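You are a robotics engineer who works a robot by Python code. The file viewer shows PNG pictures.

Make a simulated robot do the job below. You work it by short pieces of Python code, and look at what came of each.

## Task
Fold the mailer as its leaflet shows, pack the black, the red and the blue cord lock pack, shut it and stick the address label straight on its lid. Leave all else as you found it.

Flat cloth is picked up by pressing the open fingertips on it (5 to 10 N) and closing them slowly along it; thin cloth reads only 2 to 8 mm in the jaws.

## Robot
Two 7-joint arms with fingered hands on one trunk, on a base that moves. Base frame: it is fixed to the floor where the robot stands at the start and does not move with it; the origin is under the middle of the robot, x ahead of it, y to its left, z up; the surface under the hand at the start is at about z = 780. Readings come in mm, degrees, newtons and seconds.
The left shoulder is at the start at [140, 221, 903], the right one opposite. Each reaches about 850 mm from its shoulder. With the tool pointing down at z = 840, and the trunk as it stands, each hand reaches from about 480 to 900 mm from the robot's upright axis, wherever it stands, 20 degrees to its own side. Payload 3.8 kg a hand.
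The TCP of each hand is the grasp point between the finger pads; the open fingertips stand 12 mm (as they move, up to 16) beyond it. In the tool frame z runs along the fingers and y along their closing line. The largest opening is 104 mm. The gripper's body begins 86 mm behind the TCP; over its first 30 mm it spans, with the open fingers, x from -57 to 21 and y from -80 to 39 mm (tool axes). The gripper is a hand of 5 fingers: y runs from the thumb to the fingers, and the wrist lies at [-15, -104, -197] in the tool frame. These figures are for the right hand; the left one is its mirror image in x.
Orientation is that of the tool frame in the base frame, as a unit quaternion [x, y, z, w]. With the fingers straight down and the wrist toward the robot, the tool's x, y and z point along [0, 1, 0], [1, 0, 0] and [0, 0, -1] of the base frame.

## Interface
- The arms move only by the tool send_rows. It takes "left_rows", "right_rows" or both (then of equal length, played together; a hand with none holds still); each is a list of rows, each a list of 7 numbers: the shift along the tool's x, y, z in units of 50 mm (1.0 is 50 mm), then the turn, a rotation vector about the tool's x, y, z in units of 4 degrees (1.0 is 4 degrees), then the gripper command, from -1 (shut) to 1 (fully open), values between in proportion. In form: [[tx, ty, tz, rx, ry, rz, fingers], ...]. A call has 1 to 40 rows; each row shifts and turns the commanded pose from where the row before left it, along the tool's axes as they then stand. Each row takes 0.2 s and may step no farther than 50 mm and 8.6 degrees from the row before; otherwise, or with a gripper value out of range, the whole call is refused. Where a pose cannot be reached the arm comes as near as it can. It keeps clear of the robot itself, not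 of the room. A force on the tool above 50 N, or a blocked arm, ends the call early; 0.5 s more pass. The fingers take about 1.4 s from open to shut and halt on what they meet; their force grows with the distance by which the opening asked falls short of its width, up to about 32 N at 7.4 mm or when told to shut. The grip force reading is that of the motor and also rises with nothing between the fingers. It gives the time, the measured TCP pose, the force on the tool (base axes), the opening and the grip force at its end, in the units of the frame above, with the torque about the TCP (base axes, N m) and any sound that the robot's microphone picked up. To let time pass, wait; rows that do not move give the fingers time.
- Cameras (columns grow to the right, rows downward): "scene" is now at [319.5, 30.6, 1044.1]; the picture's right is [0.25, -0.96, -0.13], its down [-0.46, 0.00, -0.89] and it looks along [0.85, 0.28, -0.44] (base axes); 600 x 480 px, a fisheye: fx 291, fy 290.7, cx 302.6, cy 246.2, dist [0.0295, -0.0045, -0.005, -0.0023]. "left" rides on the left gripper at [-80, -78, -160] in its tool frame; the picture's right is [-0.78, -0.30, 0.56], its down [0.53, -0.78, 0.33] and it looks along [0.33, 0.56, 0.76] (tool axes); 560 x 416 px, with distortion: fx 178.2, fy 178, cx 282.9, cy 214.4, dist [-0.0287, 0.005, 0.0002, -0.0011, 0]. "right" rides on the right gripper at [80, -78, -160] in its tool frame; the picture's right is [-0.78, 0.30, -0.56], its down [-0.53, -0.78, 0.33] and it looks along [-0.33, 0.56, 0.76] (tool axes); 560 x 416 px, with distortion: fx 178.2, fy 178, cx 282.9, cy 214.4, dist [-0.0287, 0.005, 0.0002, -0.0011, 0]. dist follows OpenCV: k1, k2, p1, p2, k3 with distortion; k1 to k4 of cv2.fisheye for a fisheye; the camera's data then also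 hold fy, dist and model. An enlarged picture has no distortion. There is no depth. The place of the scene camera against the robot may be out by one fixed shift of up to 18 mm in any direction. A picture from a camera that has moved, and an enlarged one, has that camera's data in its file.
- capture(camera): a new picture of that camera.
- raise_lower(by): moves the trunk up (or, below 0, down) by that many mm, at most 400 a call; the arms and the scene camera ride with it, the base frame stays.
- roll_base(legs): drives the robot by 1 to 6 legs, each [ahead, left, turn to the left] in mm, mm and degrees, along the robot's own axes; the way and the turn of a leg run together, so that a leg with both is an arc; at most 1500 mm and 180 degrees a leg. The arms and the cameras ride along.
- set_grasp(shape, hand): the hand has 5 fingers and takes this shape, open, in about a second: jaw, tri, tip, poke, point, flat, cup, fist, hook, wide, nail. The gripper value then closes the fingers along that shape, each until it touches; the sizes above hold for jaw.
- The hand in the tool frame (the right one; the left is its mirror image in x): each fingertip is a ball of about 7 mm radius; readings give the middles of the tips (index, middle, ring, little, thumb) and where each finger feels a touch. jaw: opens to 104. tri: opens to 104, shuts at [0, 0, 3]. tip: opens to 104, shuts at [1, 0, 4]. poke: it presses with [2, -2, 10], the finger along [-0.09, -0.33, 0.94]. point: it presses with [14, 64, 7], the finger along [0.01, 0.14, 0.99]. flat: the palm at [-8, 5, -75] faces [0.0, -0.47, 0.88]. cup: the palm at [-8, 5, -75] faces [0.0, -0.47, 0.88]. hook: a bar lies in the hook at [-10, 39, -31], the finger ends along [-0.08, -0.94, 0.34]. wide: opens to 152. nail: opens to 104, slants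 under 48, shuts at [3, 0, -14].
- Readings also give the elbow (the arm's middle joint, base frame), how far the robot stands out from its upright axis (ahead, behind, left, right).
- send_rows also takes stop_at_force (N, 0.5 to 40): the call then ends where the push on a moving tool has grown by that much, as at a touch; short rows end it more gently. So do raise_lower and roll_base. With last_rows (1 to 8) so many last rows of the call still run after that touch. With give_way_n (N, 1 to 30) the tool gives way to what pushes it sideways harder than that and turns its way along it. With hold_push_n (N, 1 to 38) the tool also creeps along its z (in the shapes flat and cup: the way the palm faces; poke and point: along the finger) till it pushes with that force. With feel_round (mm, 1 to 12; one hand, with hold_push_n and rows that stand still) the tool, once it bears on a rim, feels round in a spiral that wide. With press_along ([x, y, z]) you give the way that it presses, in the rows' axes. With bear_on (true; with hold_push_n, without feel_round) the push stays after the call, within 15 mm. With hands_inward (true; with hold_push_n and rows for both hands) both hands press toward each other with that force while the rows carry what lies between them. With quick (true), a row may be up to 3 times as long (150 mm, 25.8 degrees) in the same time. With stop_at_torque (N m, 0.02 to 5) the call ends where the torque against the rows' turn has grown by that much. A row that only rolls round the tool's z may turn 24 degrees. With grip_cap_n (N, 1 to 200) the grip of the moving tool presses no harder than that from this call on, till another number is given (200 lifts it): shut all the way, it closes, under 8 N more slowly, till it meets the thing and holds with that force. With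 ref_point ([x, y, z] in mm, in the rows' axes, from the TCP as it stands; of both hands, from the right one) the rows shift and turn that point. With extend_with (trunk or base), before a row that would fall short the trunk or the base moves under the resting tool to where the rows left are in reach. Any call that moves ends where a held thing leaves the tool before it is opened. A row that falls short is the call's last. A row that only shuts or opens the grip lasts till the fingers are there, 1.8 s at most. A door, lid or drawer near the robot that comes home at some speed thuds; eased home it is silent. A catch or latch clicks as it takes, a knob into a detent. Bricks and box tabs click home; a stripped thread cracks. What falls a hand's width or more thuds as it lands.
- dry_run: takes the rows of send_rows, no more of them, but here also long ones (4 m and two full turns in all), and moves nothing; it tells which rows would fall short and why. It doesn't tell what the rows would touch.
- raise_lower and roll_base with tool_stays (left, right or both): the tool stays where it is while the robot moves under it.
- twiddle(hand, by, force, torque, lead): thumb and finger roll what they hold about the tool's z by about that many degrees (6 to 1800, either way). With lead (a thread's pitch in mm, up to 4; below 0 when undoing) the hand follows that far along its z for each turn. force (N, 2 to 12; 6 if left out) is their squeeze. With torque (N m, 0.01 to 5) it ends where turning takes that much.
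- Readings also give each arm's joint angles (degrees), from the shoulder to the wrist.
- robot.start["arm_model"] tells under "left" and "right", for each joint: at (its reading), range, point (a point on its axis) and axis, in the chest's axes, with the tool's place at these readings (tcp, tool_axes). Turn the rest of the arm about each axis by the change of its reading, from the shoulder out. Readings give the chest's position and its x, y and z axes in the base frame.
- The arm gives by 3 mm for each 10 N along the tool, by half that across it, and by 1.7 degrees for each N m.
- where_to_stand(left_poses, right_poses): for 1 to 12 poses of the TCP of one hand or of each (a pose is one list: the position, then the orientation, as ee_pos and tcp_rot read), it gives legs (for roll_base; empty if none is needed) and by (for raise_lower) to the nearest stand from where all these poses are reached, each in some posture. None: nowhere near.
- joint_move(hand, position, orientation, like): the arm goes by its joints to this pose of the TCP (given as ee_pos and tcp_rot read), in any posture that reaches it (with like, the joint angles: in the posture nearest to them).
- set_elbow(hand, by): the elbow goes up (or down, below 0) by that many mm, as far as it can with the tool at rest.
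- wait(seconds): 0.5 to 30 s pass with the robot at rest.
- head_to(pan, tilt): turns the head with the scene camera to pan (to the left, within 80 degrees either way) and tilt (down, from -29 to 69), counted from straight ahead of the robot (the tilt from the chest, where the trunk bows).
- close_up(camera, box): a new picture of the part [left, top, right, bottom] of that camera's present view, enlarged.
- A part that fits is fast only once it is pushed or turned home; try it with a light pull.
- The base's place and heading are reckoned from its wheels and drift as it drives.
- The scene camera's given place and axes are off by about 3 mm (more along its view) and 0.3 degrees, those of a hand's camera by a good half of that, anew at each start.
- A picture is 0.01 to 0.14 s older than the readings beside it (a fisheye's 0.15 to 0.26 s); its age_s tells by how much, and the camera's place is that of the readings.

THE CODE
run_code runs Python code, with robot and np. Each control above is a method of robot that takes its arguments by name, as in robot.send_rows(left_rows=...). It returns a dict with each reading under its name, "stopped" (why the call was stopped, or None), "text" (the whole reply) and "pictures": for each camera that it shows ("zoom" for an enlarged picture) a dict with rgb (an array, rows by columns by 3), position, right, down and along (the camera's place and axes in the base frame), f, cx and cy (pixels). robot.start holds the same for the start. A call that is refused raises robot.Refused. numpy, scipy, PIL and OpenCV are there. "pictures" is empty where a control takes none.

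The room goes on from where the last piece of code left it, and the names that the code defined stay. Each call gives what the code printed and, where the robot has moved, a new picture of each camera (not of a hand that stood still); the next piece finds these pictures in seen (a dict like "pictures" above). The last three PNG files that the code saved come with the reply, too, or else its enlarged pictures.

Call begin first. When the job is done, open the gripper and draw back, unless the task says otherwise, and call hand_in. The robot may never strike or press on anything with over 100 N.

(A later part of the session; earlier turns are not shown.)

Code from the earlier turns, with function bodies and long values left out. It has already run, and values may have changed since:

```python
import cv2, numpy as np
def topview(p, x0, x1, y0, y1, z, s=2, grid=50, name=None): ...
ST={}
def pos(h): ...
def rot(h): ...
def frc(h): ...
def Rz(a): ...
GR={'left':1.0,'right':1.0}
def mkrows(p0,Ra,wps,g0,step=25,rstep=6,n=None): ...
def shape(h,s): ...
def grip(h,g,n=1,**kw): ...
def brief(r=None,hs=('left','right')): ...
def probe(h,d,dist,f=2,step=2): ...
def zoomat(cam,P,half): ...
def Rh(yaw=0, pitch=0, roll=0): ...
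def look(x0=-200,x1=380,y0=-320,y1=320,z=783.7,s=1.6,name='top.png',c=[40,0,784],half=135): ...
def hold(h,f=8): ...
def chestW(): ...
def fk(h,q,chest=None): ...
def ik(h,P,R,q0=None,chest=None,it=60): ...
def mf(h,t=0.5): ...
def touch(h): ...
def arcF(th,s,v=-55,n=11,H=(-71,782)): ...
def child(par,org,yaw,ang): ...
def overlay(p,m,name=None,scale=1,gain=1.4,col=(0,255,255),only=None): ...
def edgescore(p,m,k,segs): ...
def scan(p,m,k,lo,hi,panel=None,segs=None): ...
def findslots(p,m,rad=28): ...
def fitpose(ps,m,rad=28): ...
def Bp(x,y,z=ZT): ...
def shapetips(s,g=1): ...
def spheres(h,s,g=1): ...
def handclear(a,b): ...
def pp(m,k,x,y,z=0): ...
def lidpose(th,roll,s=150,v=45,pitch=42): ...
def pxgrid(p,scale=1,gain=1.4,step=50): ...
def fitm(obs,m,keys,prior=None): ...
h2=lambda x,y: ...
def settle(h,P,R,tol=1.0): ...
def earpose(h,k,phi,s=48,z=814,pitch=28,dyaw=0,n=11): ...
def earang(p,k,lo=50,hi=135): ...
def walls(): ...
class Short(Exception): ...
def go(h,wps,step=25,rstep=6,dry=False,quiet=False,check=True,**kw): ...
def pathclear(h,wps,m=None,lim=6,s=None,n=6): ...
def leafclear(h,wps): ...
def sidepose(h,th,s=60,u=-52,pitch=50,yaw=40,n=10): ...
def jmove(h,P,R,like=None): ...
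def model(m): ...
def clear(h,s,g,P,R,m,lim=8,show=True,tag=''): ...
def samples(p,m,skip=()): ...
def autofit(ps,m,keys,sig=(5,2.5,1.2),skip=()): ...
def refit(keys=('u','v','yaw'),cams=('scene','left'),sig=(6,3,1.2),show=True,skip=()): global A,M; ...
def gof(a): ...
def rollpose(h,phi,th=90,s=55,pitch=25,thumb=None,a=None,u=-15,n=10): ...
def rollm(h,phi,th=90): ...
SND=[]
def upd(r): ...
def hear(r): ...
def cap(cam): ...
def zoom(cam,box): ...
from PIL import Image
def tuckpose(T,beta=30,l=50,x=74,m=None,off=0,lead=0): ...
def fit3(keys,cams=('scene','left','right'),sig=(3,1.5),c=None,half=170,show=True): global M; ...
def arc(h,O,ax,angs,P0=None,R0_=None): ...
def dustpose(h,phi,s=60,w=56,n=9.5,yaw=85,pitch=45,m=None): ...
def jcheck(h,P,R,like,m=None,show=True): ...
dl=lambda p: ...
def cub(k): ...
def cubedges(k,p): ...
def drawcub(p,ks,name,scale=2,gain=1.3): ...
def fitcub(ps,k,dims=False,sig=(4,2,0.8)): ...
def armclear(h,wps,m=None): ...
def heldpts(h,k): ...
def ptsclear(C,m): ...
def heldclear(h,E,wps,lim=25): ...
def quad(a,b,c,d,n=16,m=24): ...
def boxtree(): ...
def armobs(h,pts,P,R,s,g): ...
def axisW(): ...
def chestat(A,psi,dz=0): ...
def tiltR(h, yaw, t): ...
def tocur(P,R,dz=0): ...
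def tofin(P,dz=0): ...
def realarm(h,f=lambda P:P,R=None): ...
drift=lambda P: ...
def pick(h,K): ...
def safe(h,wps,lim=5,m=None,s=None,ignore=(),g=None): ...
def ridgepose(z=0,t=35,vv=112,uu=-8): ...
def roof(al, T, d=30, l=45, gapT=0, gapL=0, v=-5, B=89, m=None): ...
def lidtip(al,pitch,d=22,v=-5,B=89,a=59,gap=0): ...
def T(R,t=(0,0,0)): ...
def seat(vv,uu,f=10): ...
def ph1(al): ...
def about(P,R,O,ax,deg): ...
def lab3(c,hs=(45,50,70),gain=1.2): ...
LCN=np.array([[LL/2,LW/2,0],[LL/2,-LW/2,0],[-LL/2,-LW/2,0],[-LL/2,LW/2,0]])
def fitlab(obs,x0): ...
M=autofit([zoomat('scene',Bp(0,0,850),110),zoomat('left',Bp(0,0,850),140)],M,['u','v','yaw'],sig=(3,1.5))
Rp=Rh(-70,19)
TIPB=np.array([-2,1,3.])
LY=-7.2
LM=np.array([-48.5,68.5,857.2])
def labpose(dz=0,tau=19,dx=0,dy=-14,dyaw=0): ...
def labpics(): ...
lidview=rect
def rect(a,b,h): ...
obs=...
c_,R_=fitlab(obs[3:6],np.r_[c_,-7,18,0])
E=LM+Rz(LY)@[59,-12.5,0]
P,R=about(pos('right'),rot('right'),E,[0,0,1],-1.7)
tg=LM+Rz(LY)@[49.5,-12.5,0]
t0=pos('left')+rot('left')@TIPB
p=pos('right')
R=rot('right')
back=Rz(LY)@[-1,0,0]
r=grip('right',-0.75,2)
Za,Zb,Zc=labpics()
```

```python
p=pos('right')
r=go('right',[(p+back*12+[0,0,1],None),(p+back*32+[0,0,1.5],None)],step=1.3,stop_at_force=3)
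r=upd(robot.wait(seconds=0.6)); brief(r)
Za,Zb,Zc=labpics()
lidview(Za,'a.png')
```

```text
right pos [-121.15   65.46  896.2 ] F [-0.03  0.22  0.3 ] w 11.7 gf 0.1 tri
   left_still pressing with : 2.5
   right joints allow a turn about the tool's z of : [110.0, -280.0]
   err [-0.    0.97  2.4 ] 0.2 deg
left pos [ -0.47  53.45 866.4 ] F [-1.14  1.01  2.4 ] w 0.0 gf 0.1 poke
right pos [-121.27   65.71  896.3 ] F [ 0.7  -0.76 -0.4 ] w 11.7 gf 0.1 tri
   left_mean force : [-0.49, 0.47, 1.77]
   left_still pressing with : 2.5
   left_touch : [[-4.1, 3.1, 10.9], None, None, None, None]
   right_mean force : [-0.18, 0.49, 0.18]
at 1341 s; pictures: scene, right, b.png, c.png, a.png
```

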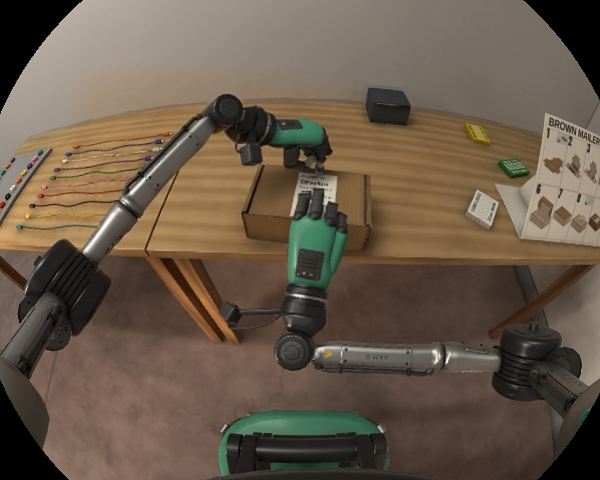

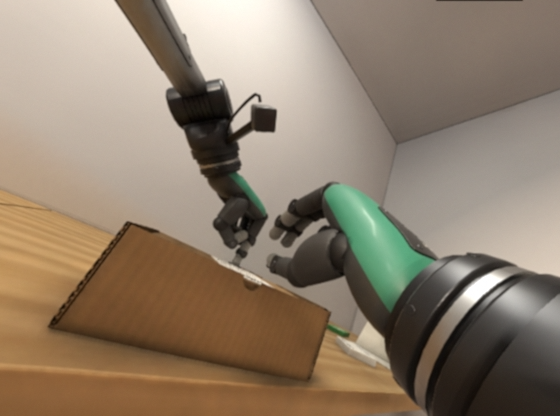

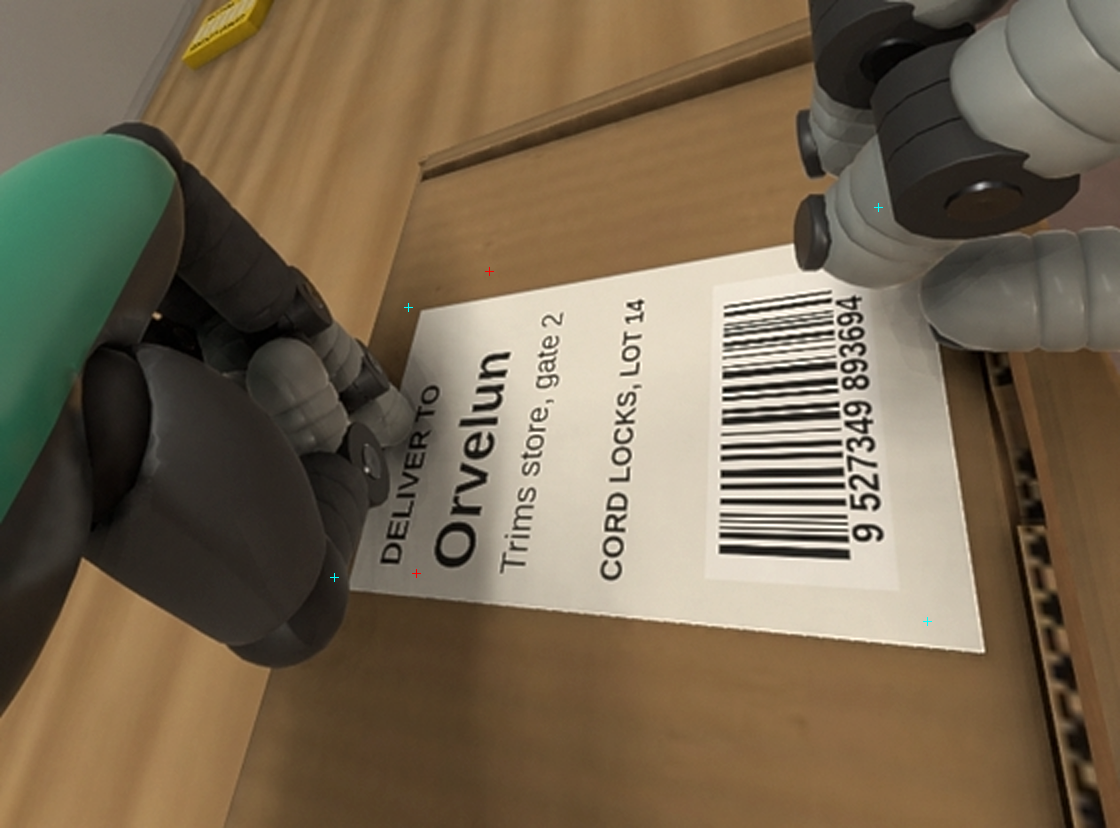

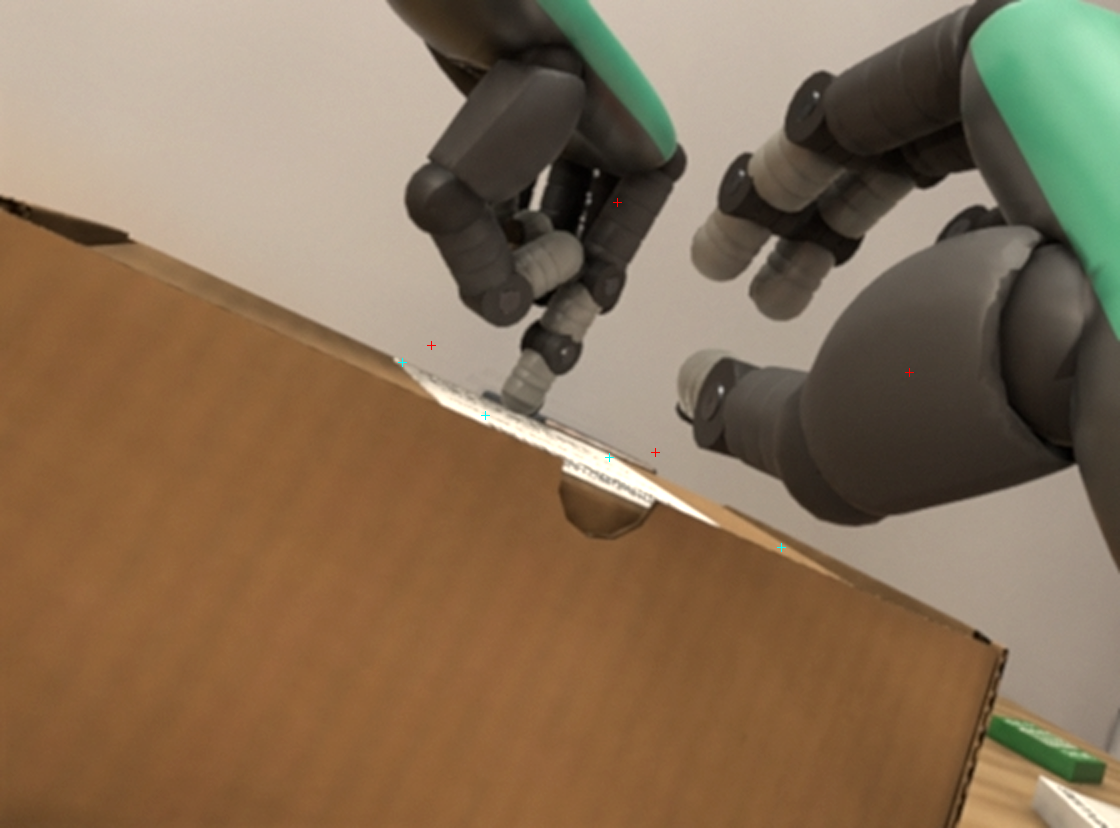

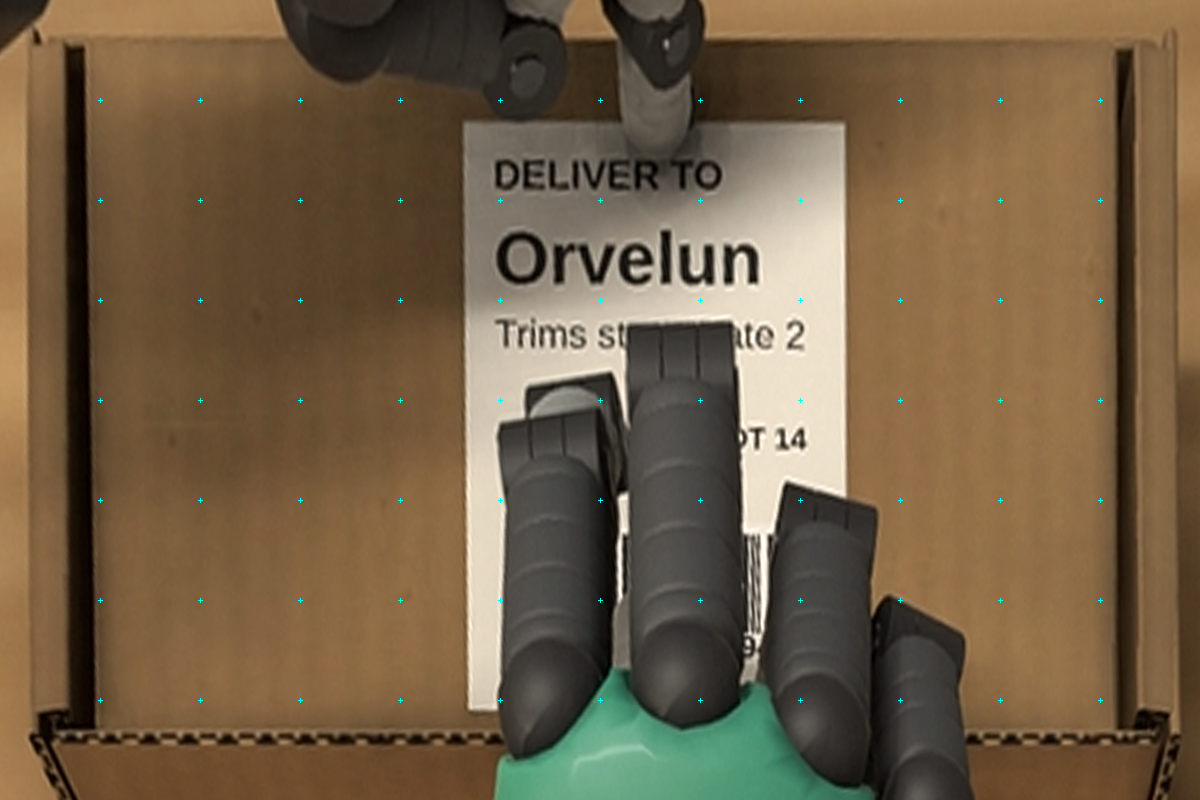

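```python
p=pos('right')
w=[(p+back*25+[0,-10,25],None),(np.array([-110,-110,980.]),Rh(-4,55))]
pathclear('right',w,lim=10)
go('right',w,step=15,rstep=3); realarm('right')
Za=zoomat('scene',Bp(0,0,857),70); Zb=zoomat('left',Bp(-10,-10,857),110)
lidview(Za,'a.png',zz=855.5); lidview(Zb,'b.png',zz=855.5); print(ST['left_touch'],frc('left'))
```

```text
clear right {} hands (68, 'cam', 'idxP')
right pos [-110.07 -111.27  979.7 ] F [ 0.06 -0.13  0.2 ] w 11.7 gf 0.1 tri
   left_still pressing with : 2.5
   left_touch : [[-4.6, 1.1, 10.3], None, None, None, None]
   right joints allow a turn about the tool's z of : [110.0, -60.0]
   err [-0.07 -1.27 -0.3 ] 0.2 deg
   [-110. -111.  980.] elbow [-458. -415. 1031.] {'leaf': 328, 'box': 125, 'disp': 455, 'wall': 557, 'z': 186} [50.4, 68.7, -68.0, 142.7, -31.8, -75.8, 92.2]
[[-4.6, 1.1, 10.3], None, None, None, None] [ 2.15 -0.5   2.8 ]
at 1344 s; pictures: scene, right, a.png, b.png
```

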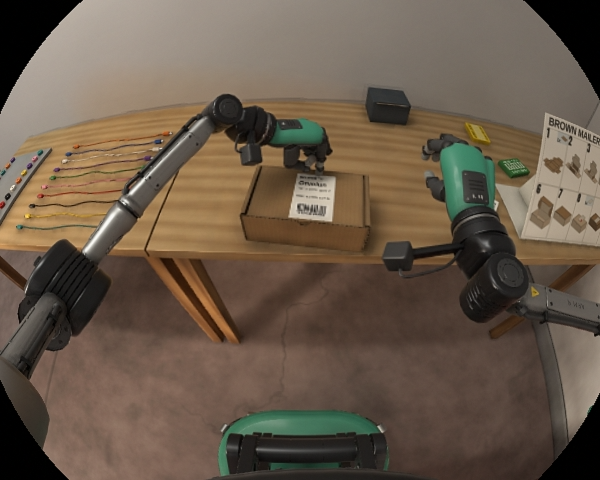

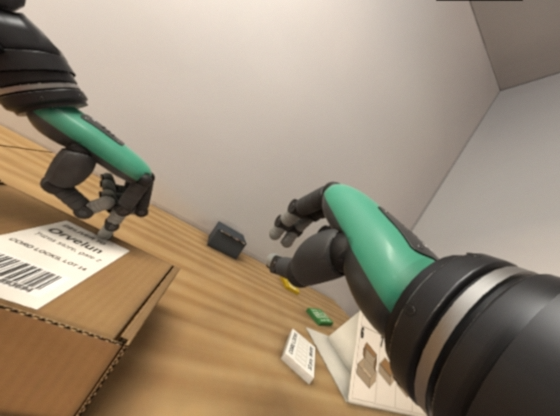

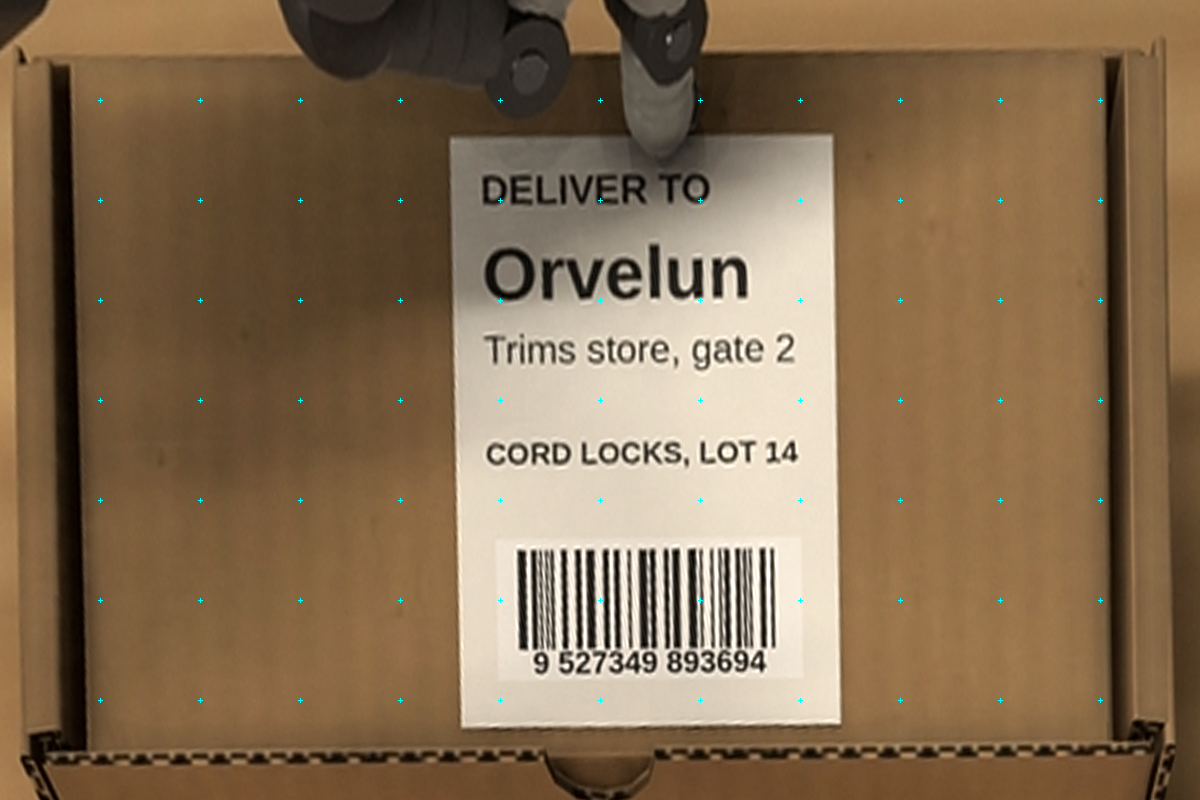

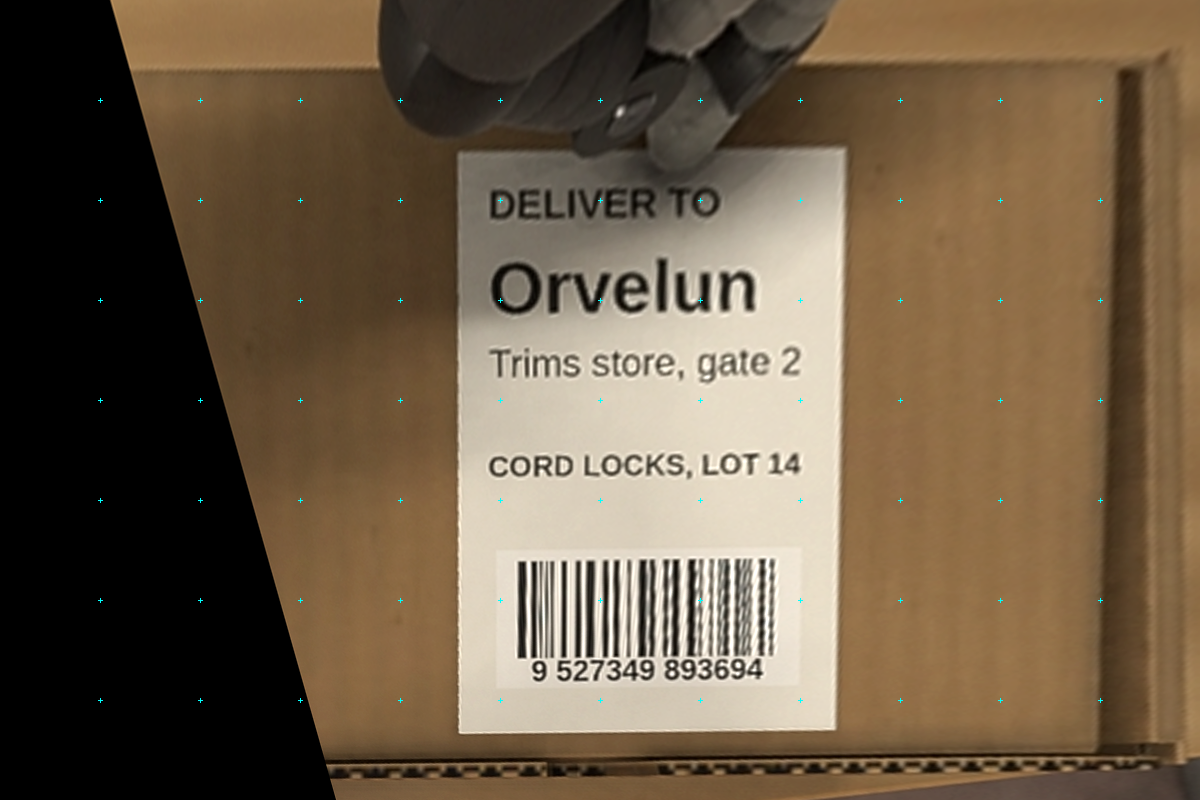

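```python
def lift(h,dz=12):
    p=pos(h)
    for i in range(3):
        go(h,[(p+[0,0,dz],None)],step=4,quiet=True)
        if pos(h)[2]>p[2]+dz-3: break
lift('left')
LBC=LM+Rz(LY)@[-7,-10,0]; LYB=LY+0.6
def presslab(x,y,f=7):
    tg=LBC+Rz(LYB)@[x,y,0]
    go('left',[(tg+[0,0,19]-Rp@TIPB,Rp)],step=12,quiet=True)
    r=go('left',[(pos('left')+[0,0,-22],None)],step=2,stop_at_force=f,quiet=True)
    r=upd(robot.wait(seconds=1.2)); t=touch('left')[0]
    print((x,y),'F',ST['left_mean force'],'touch',t)
    lift('left',13)
presslab(0,0)
Za=zoomat('scene',Bp(0,0,857),70); lidview(Za,'a.png',zz=855.5)
```

```text
STOPPED stopped in row 10 (left hand): the force on the tool changed by as much as was asked; the commanded pose now lies on the row's line, as far along as the tool got
(0, 0) F [0.16, -0.4, 1.46] touch [-58.4, 57.2, 855.9]
at 1352 s; pictures: scene, left, a.png
```

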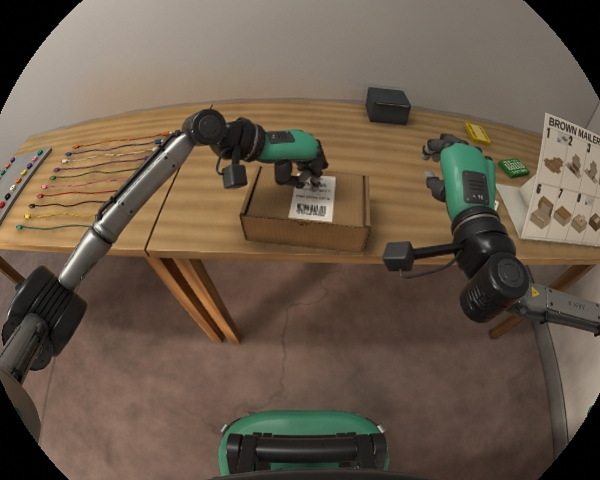

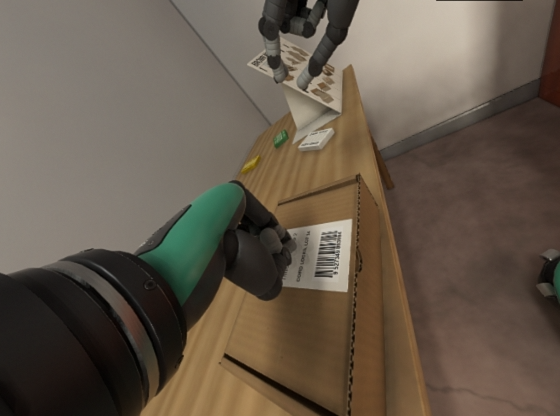

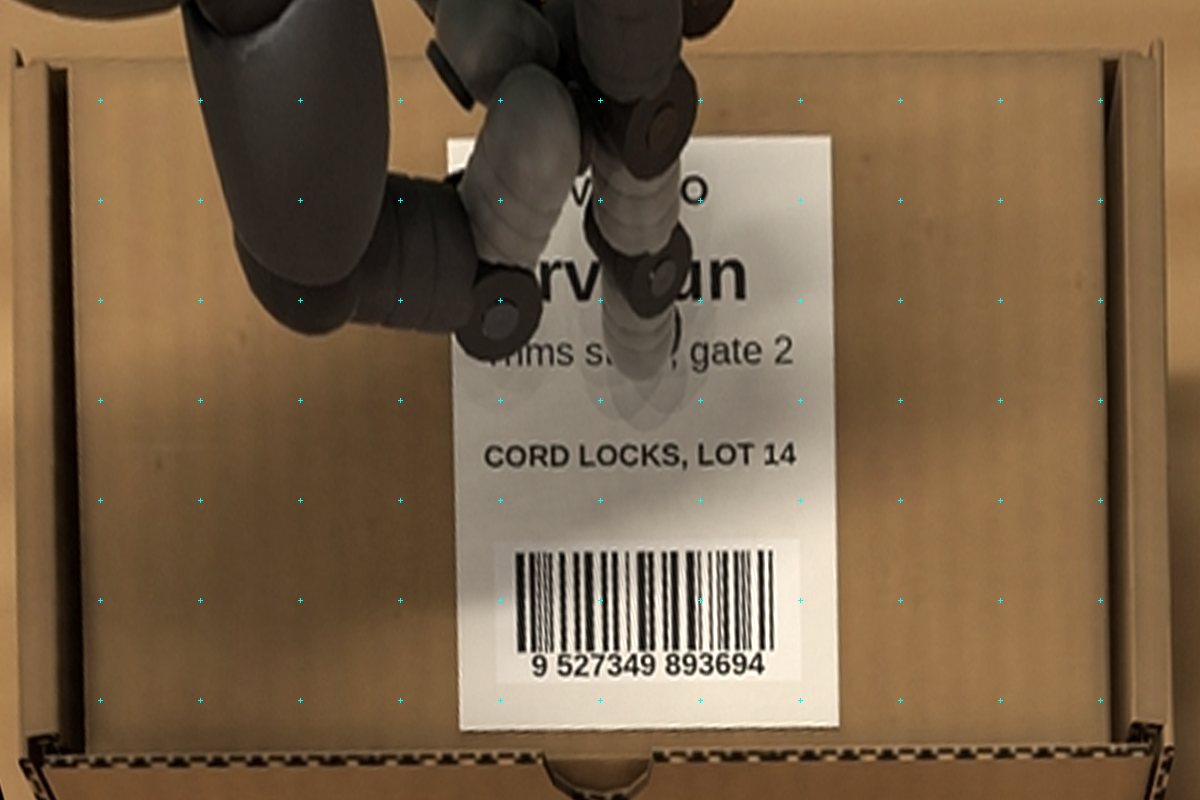

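```python
def presslab(x,y,f=8):
    tg=LBC+Rz(LYB)@[x,y,0]
    go('left',[(tg+[0,0,17]-Rp@TIPB,Rp)],step=12,quiet=True)
    r=robot.send_rows(left_rows=mkrows(pos('left'),rot('left'),[(pos('left')+[0,0,-18],None)],GR['left'],2)[0],stop_at_force=2); upd(r)
    r=upd(robot.send_rows(left_rows=[[0,0,0,0,0,0,float(GR['left'])]]*8,hold_push_n=f,press_along=[float(v) for v in rot('left').T@[0,0,-1]]))
    print((x,y),'F',ST.get('left_mean force'),frc('left'),'touch',touch('left')[0],r.get('stopped'))
    lift('left',15)
for xy in ((0,0),(42,24),(42,-24),(-42,-24),(-42,24)): presslab(*xy)
go('left',[(LBC+[30,150,90]-Rp@TIPB,Rp)],step=15,quiet=True)
Za=zoomat('scene',Bp(0,0,857),70); lidview(Za,'a.png',zz=855.5)
Zl=zoom('scene',[500,110,600,250]); Image.fromarray(np.clip(cv2.resize(Zl['rgb'],None,fx=2,fy=2,interpolation=cv2.INTER_CUBIC)*1.1,0,255).astype(np.uint8)).save('b.png')
```

```text
(0, 0) F [0.26, 1.02, 6.45] [1.74 0.79 7.1 ] touch [-57.4, 53.9, 856.2] None
(42, 24) F [0.52, -0.23, 6.79] [-0.79  0.16  7.8 ] touch [-12.3, 72.3, 855.8] None
(42, -24) F [-0.5, 0.86, 7.24] [0.38 0.82 8.6 ] touch [-19.7, 26.7, 856.2] None
(-42, -24) F [-0.45, 0.64, 6.65] [-0.89  1.77  8.1 ] touch [-101.0, 35.5, 854.8] None
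(-42, 24) F [0.13, 0.31, 6.47] [0.35 0.41 7.6 ] touch [-96.7, 79.4, 854.9] None
at 1390 s; pictures: scene, left, a.png, b.png
```

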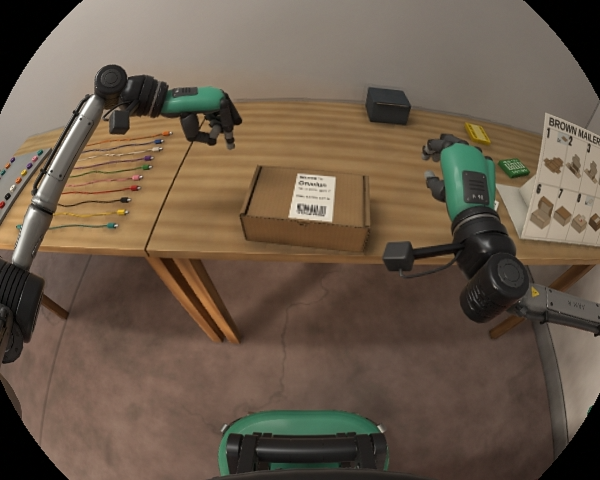

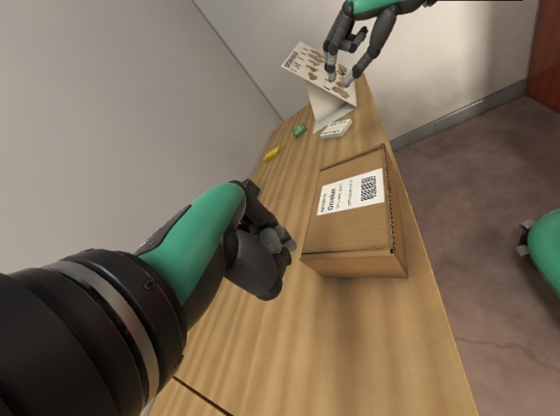

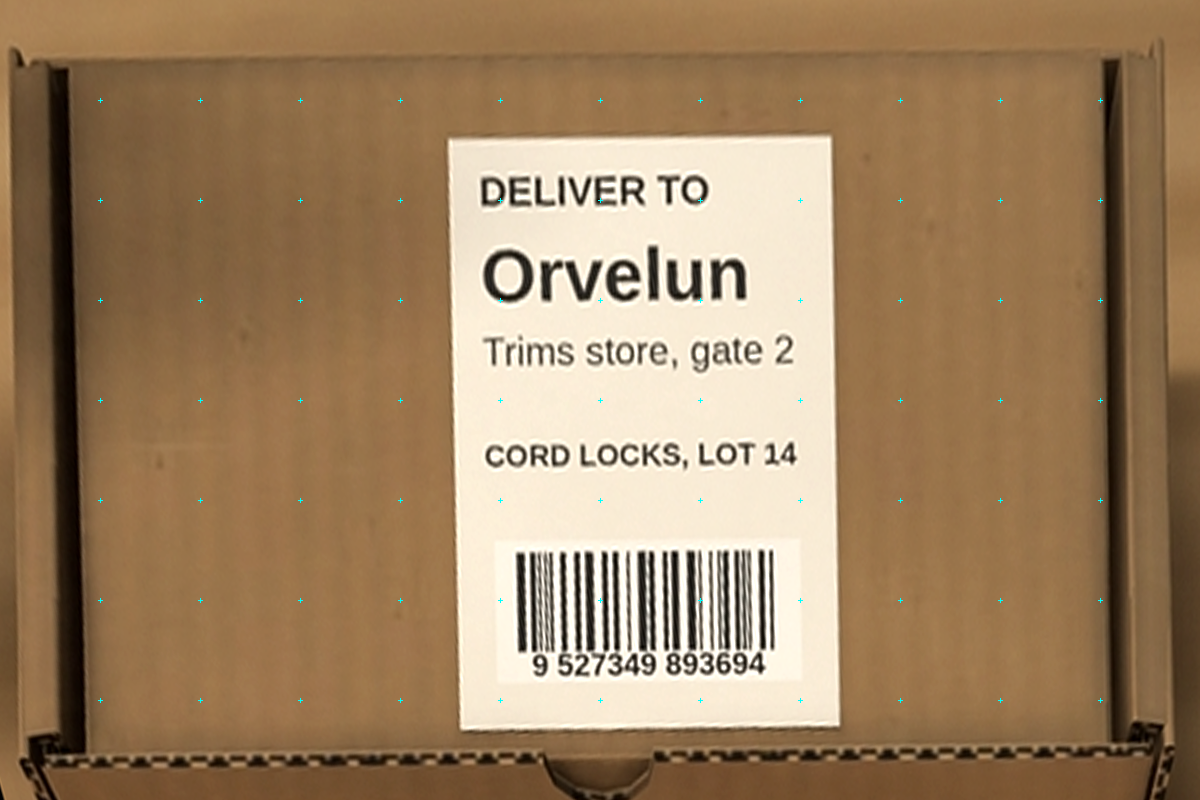

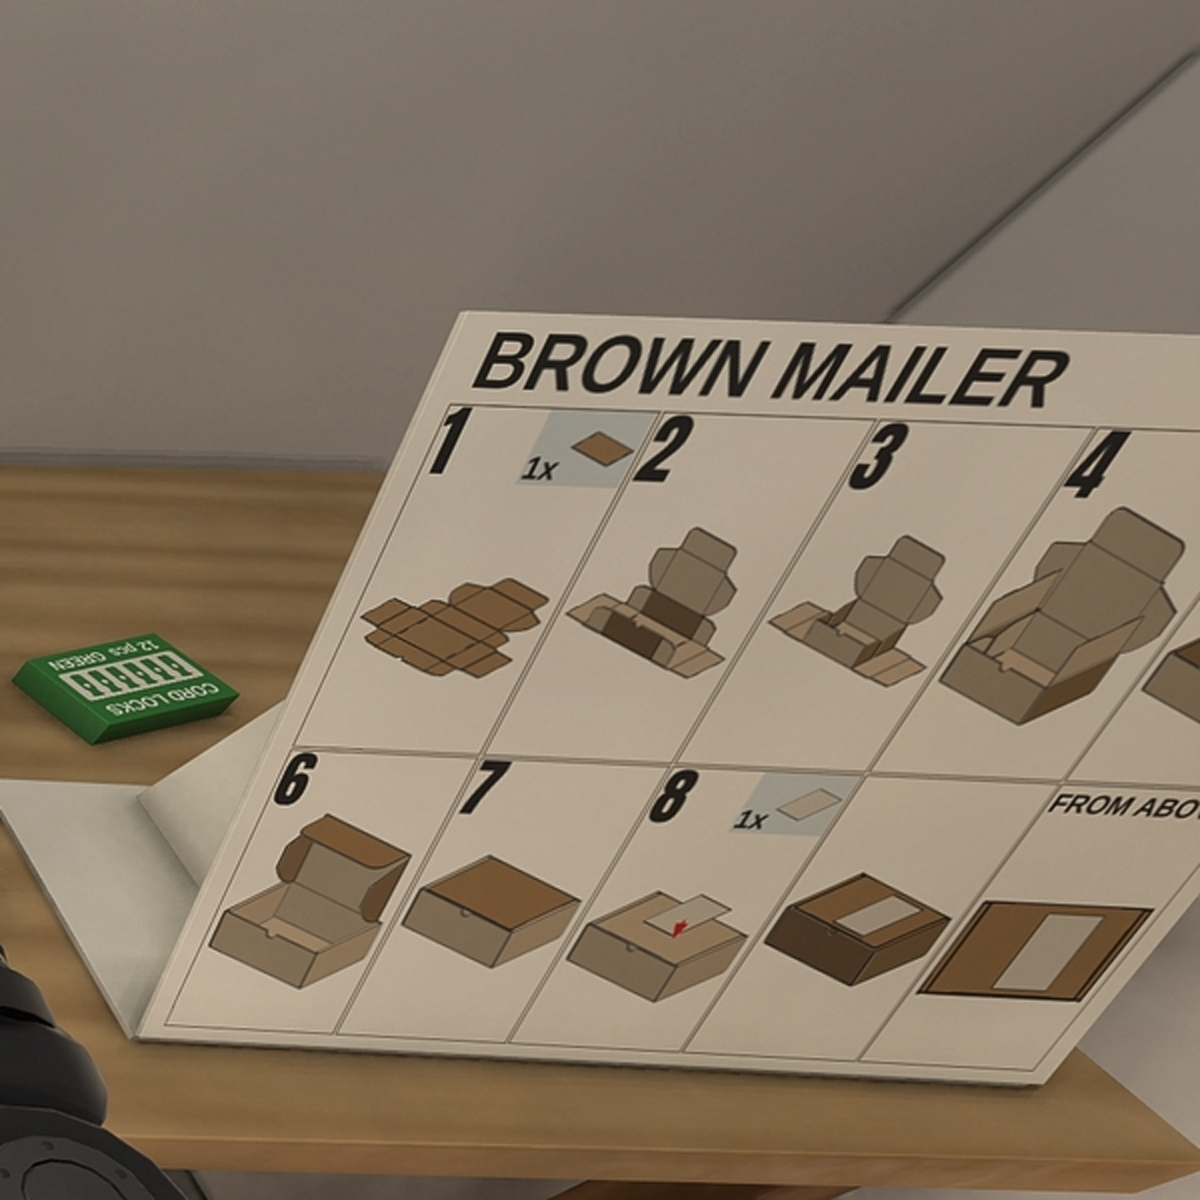

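```python
tg=LBC+Rz(LYB)@[0,0,0]
go('left',[(tg+[0,40,50]-Rp@TIPB,Rp),(tg+[0,0,17]-Rp@TIPB,Rp)],step=12,quiet=True)
upd(robot.send_rows(left_rows=mkrows(pos('left'),rot('left'),[(pos('left')+[0,0,-18],None)],GR['left'],2)[0],stop_at_force=2))
dn=[float(v) for v in rot('left').T@[0,0,-1]]
rows=[[0,0,0,0,0,0,float(GR['left'])]]*3+mkrows(pos('left'),rot('left'),[(pos('left')+Rz(LYB)@[7,-5,0],None)],GR['left'],1.2)[0]
p0=pos('left').copy(); r=upd(robot.send_rows(left_rows=rows,hold_push_n=3,press_along=dn)); print(pos('left')-p0,frc('left'),touch('left')[0])
lift('left',15)
go('left',[(LBC+[30,150,90]-Rp@TIPB,Rp)],step=15,quiet=True)
Za=zoomat('scene',Bp(0,0,857),70); lidview(Za,'a.png',zz=855.5)
```

```text
[ 6.2  -6.07  1.4 ] [-0.85 -0.66  3.3 ] [-51.8, 48.9, 856.2]
at 1402 s; pictures: scene, a.png
```

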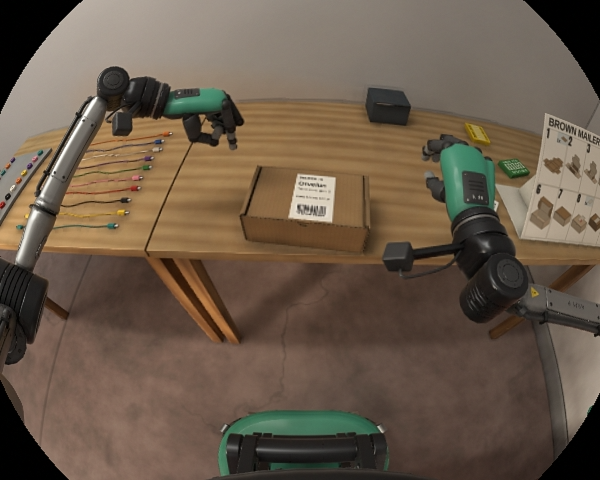

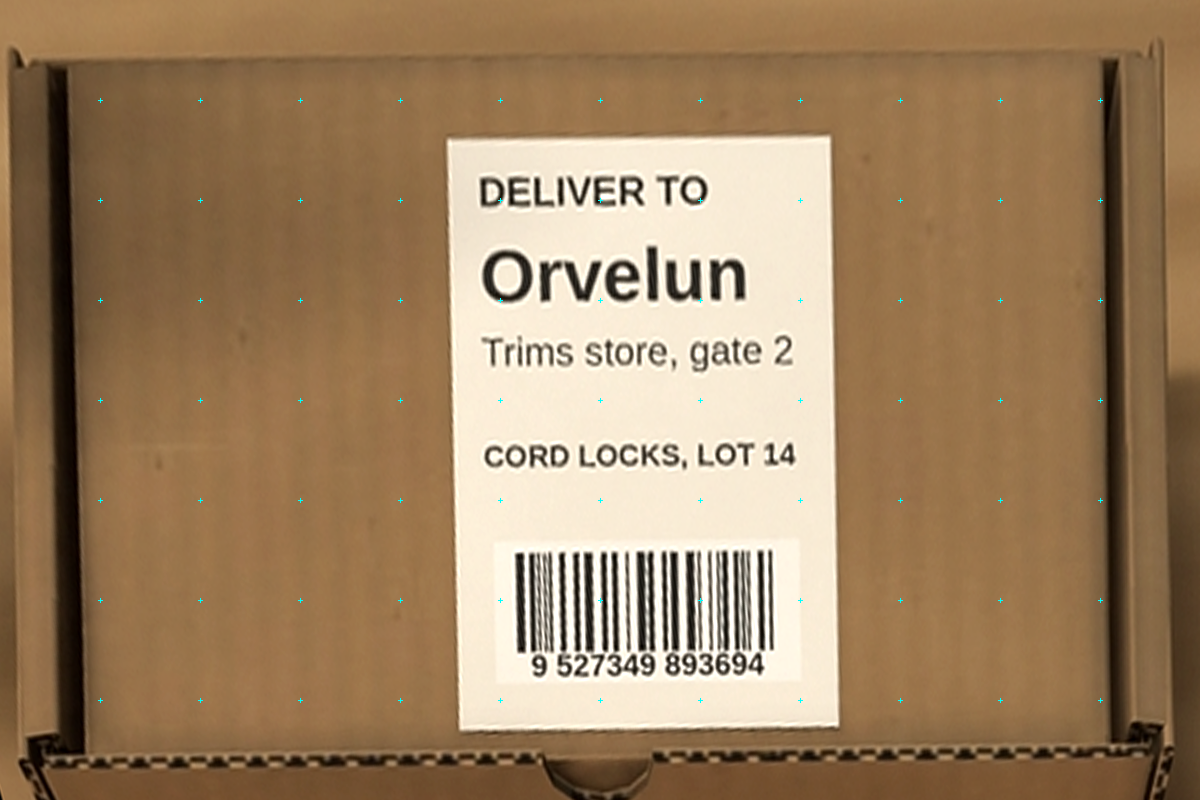

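```python
print(SND[-8:])
go('left',[(LBC+[0,40,50]-Rp@TIPB,Rp)],step=15,quiet=True)
presslab(0,0,12)
go('left',[(LBC+[60,190,110]-Rp@TIPB,Rp)],step=15,quiet=True)
M.update(u=-50,v=71.5,yaw=-6.4); BT=boxtree()
shape('right','jaw'); grip('right',-0.85,2,grip_cap_n=200)
Rq=Rh(-3,48); T0=Bp(-70,-32,826)
w=[(T0+[-70,-60,90],Rq),(T0+[-45,0,10],Rq),(T0+[-22,0,0],Rq)]
pathclear('right',w,lim=20); ok=go('right',w+[(T0+[35,0,0],Rq)],dry=True)
clear('right','jaw',-0.85,T0+[35,0,0],Rq,{**M,'u':M['u']+46},lim=40)
if ok: go('right',w,step=12,rstep=3); realarm('right')
```

```text
[(715.9, 'heard: click, click'), (738.2, 'heard: click, click'), (1099.8, 'heard: click, click'), (1101.6, 'heard: click, click')]
(0, 0) F [-1.96, 1.12, 10.15] [-1.58  1.9  12.8 ] touch [-58.4, 55.0, 857.3] None
clear right {'F': (3, 'midT-', np.float64(3.0)), 'T': (7, 'midT-', np.float64(3.0)), 'lid': (17, 'idxM+', np.float64(3.0))} hands (249, 'idxT', 'idxP')
right hand would fall short: row 3 (row 3: joint 4 at its end (1 is at the shoulder); short by 26.0 mm and 1.0 degrees; another posture of the arm reaches the last pose; with extend_with the robot looks for a place from which the rows are in reach)
 table:thM 27 base:thT+ 29 F:midT- -8 FR:litT+ 26 R:litT+ 28 R1:litT+ 27 R2:litT- 23 lid:idxM+ 7 T:midT- -4 DR:litT+ 26
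at 1419 s; pictures: scene, right, left
```

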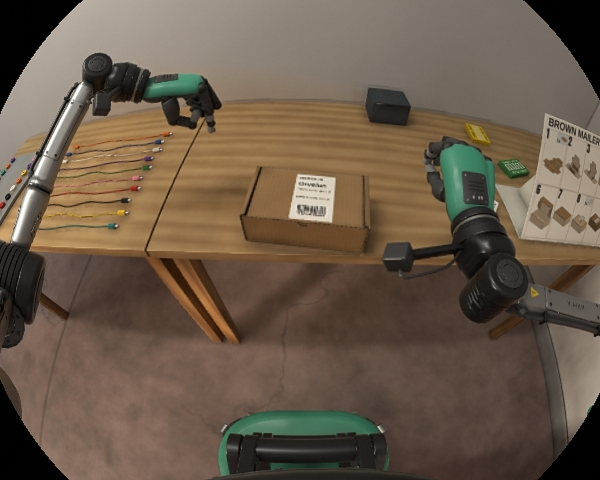

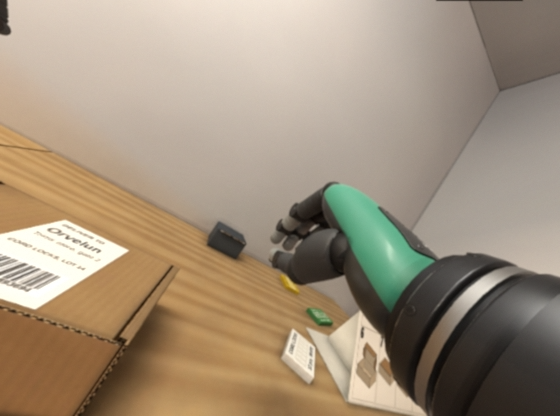

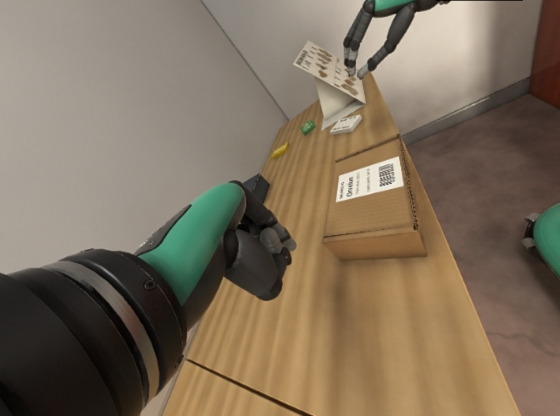

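```python
Rq=Rh(-3,60); T0=Bp(-70,-22,826)
w=[(np.array([-120,-30,940.]),Rq),(T0+[-42,-15,70],Rq),(T0+[-38,0,5],Rq),(T0+[-25,0,0],Rq)]
pathclear('right',w,lim=20); ok=go('right',w+[(T0+[25,0,0],Rq)],dry=True)
clear('right','jaw',-0.85,T0+[25,0,0],Rq,{**M,'u':M['u']+42},lim=40)
if ok:
    go('right',w,step=12,rstep=3); realarm('right')
    r=go('right',[(T0+[25,0,0],Rq)],step=3,stop_at_force=6)
    go('right',[(pos('right')+[-25,0,0],None),(pos('right')+[-35,-20,70],None),(np.array([-100,-110,975.]),Rh(-4,55))],step=12,rstep=3)
M['u']+=40
ps=fit3(['u','v','yaw'],cams=('scene','left'),sig=(6,3,1.5),c=Bp(0,0,850),half=120)
```

```text
clear right {'F': (8, 'midT-', np.float64(4.0)), 'T': (11, 'midT-', np.float64(4.0))} hands (248, 'idxT', 'idxP')
every row is in reach
 table:thM 22 base:thT+ 31 F:midT- -0 FR:litT+ 38 R:litT+ 40 R1:litT+ 38 R2:litT- 36 lid:idxM+ 15 T:midT- 3 DR:litT+ 39
right pos [-146.44   58.49  826.  ] F [1.36 0.6  0.1 ] w 6.2 gf 0.0 jaw
   right joints allow a turn about the tool's z of : [120.0, -310.0]
   err [0.57 1.05 0.  ] 0.1 deg
   [-146.   58.  826.] elbow [-417. -266.  893.] {'leaf': 327, 'box': 17, 'disp': 506, 'wall': 595, 'z': 15} [39.7, 28.8, -87.1, 110.5, -65.5, -88.1, 96.0]
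right pos [-98.34  56.4  828.5 ] F [-0.54  0.28 -0.2 ] w 7.8 gf 0.1 jaw
   right_touch : [[9.8, 11.2, 12.3], None, None, None, None]
   right joints allow a turn about the tool's z of : [110.0, -320.0]
   err [-1.33 -1.04  2.5 ] 0.1 deg
right pos [-100.07 -110.06  973.  ] F [-0.32  0.63  0.  ] w 7.8 gf 0.1 jaw
   right joints allow a turn about the tool's z of : [120.0, -60.0]
   err [-0.07 -0.06 -2.  ] 0.2 deg
{'u': -10.7, 'v': 73.8, 'yaw': -1.9} score 0.063
at 1433 s; pictures: scene, right, a.png, b.png
```

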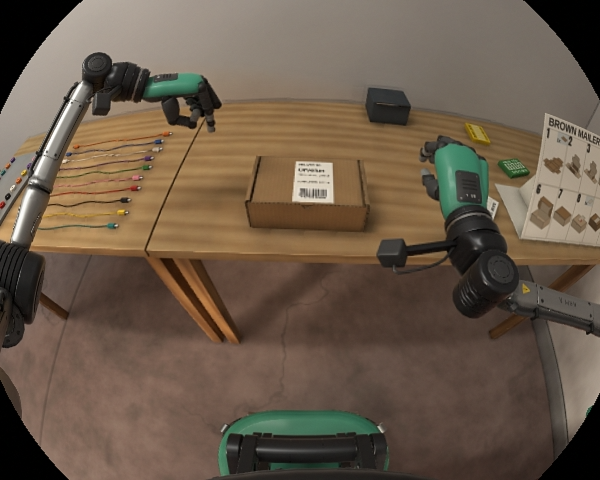

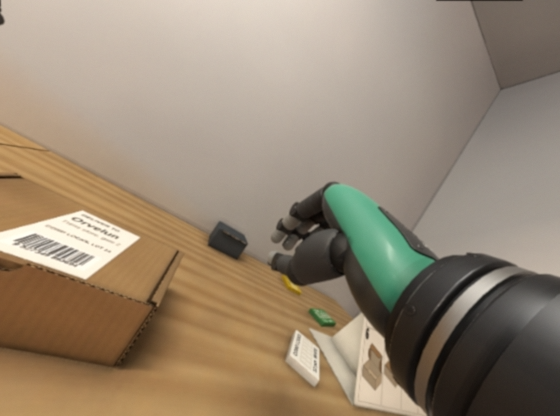

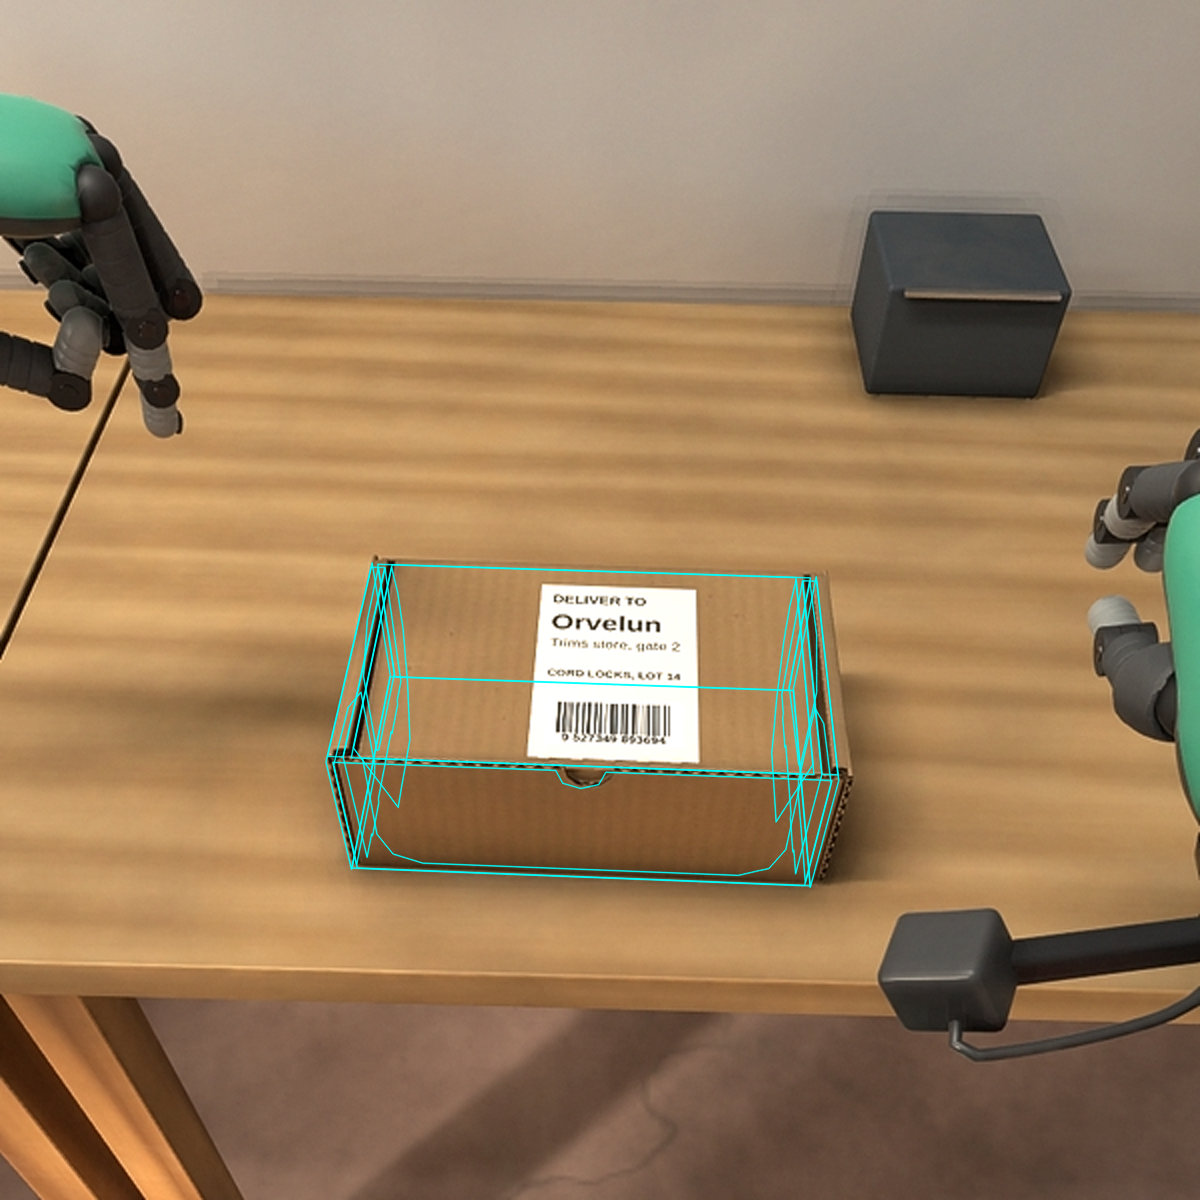

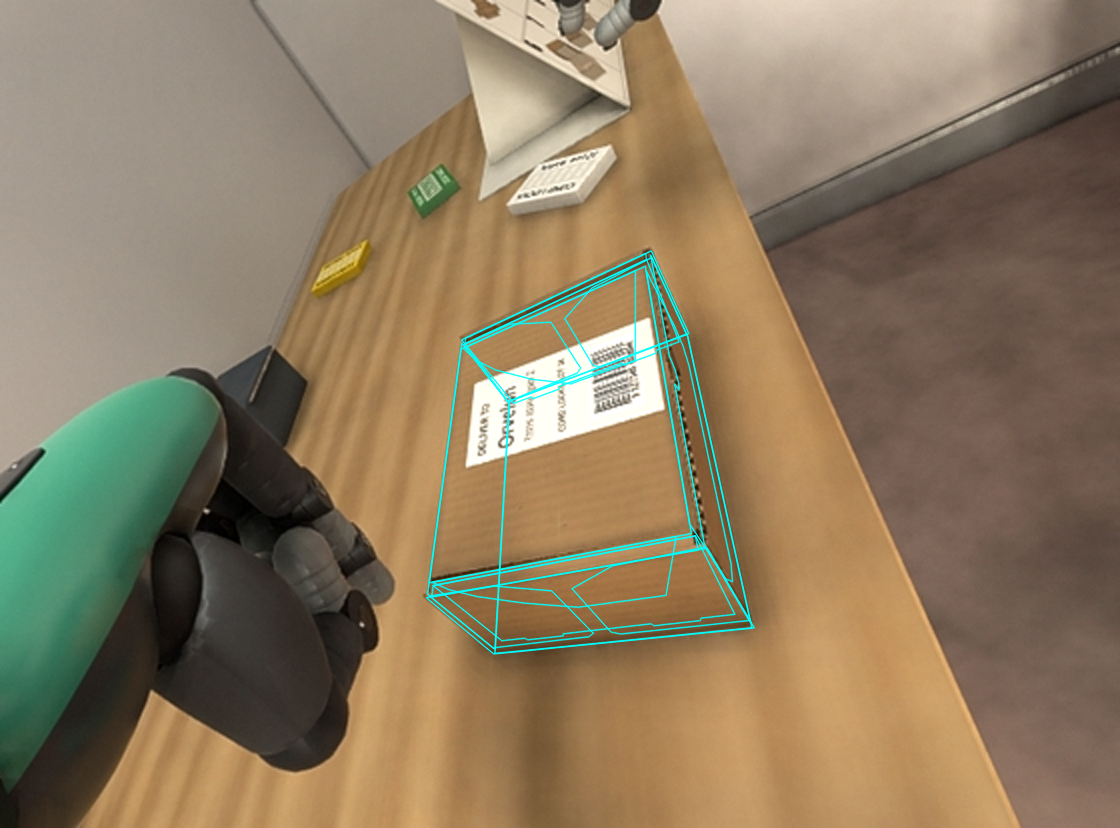

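```python
go('left',[(np.array([0,200,925.])-Rp@TIPB,Rp)],step=15,quiet=True)
Za=zoomat('scene',Bp(0,0,850),80); Zb=zoomat('left',Bp(0,20,850),120)
a=topview(Za,-100,80,-60,210,858.5,s=4,grid=20); b=topview(Zb,-100,80,-60,210,858.5,s=4,grid=20)
Image.fromarray(np.clip(a*1.4,0,255).astype(np.uint8)).save('a.png'); Image.fromarray(np.clip(b*1.4,0,255).astype(np.uint8)).save('b.png')
```

```text
at 1434 s; pictures: scene, left, a.png, b.png
```

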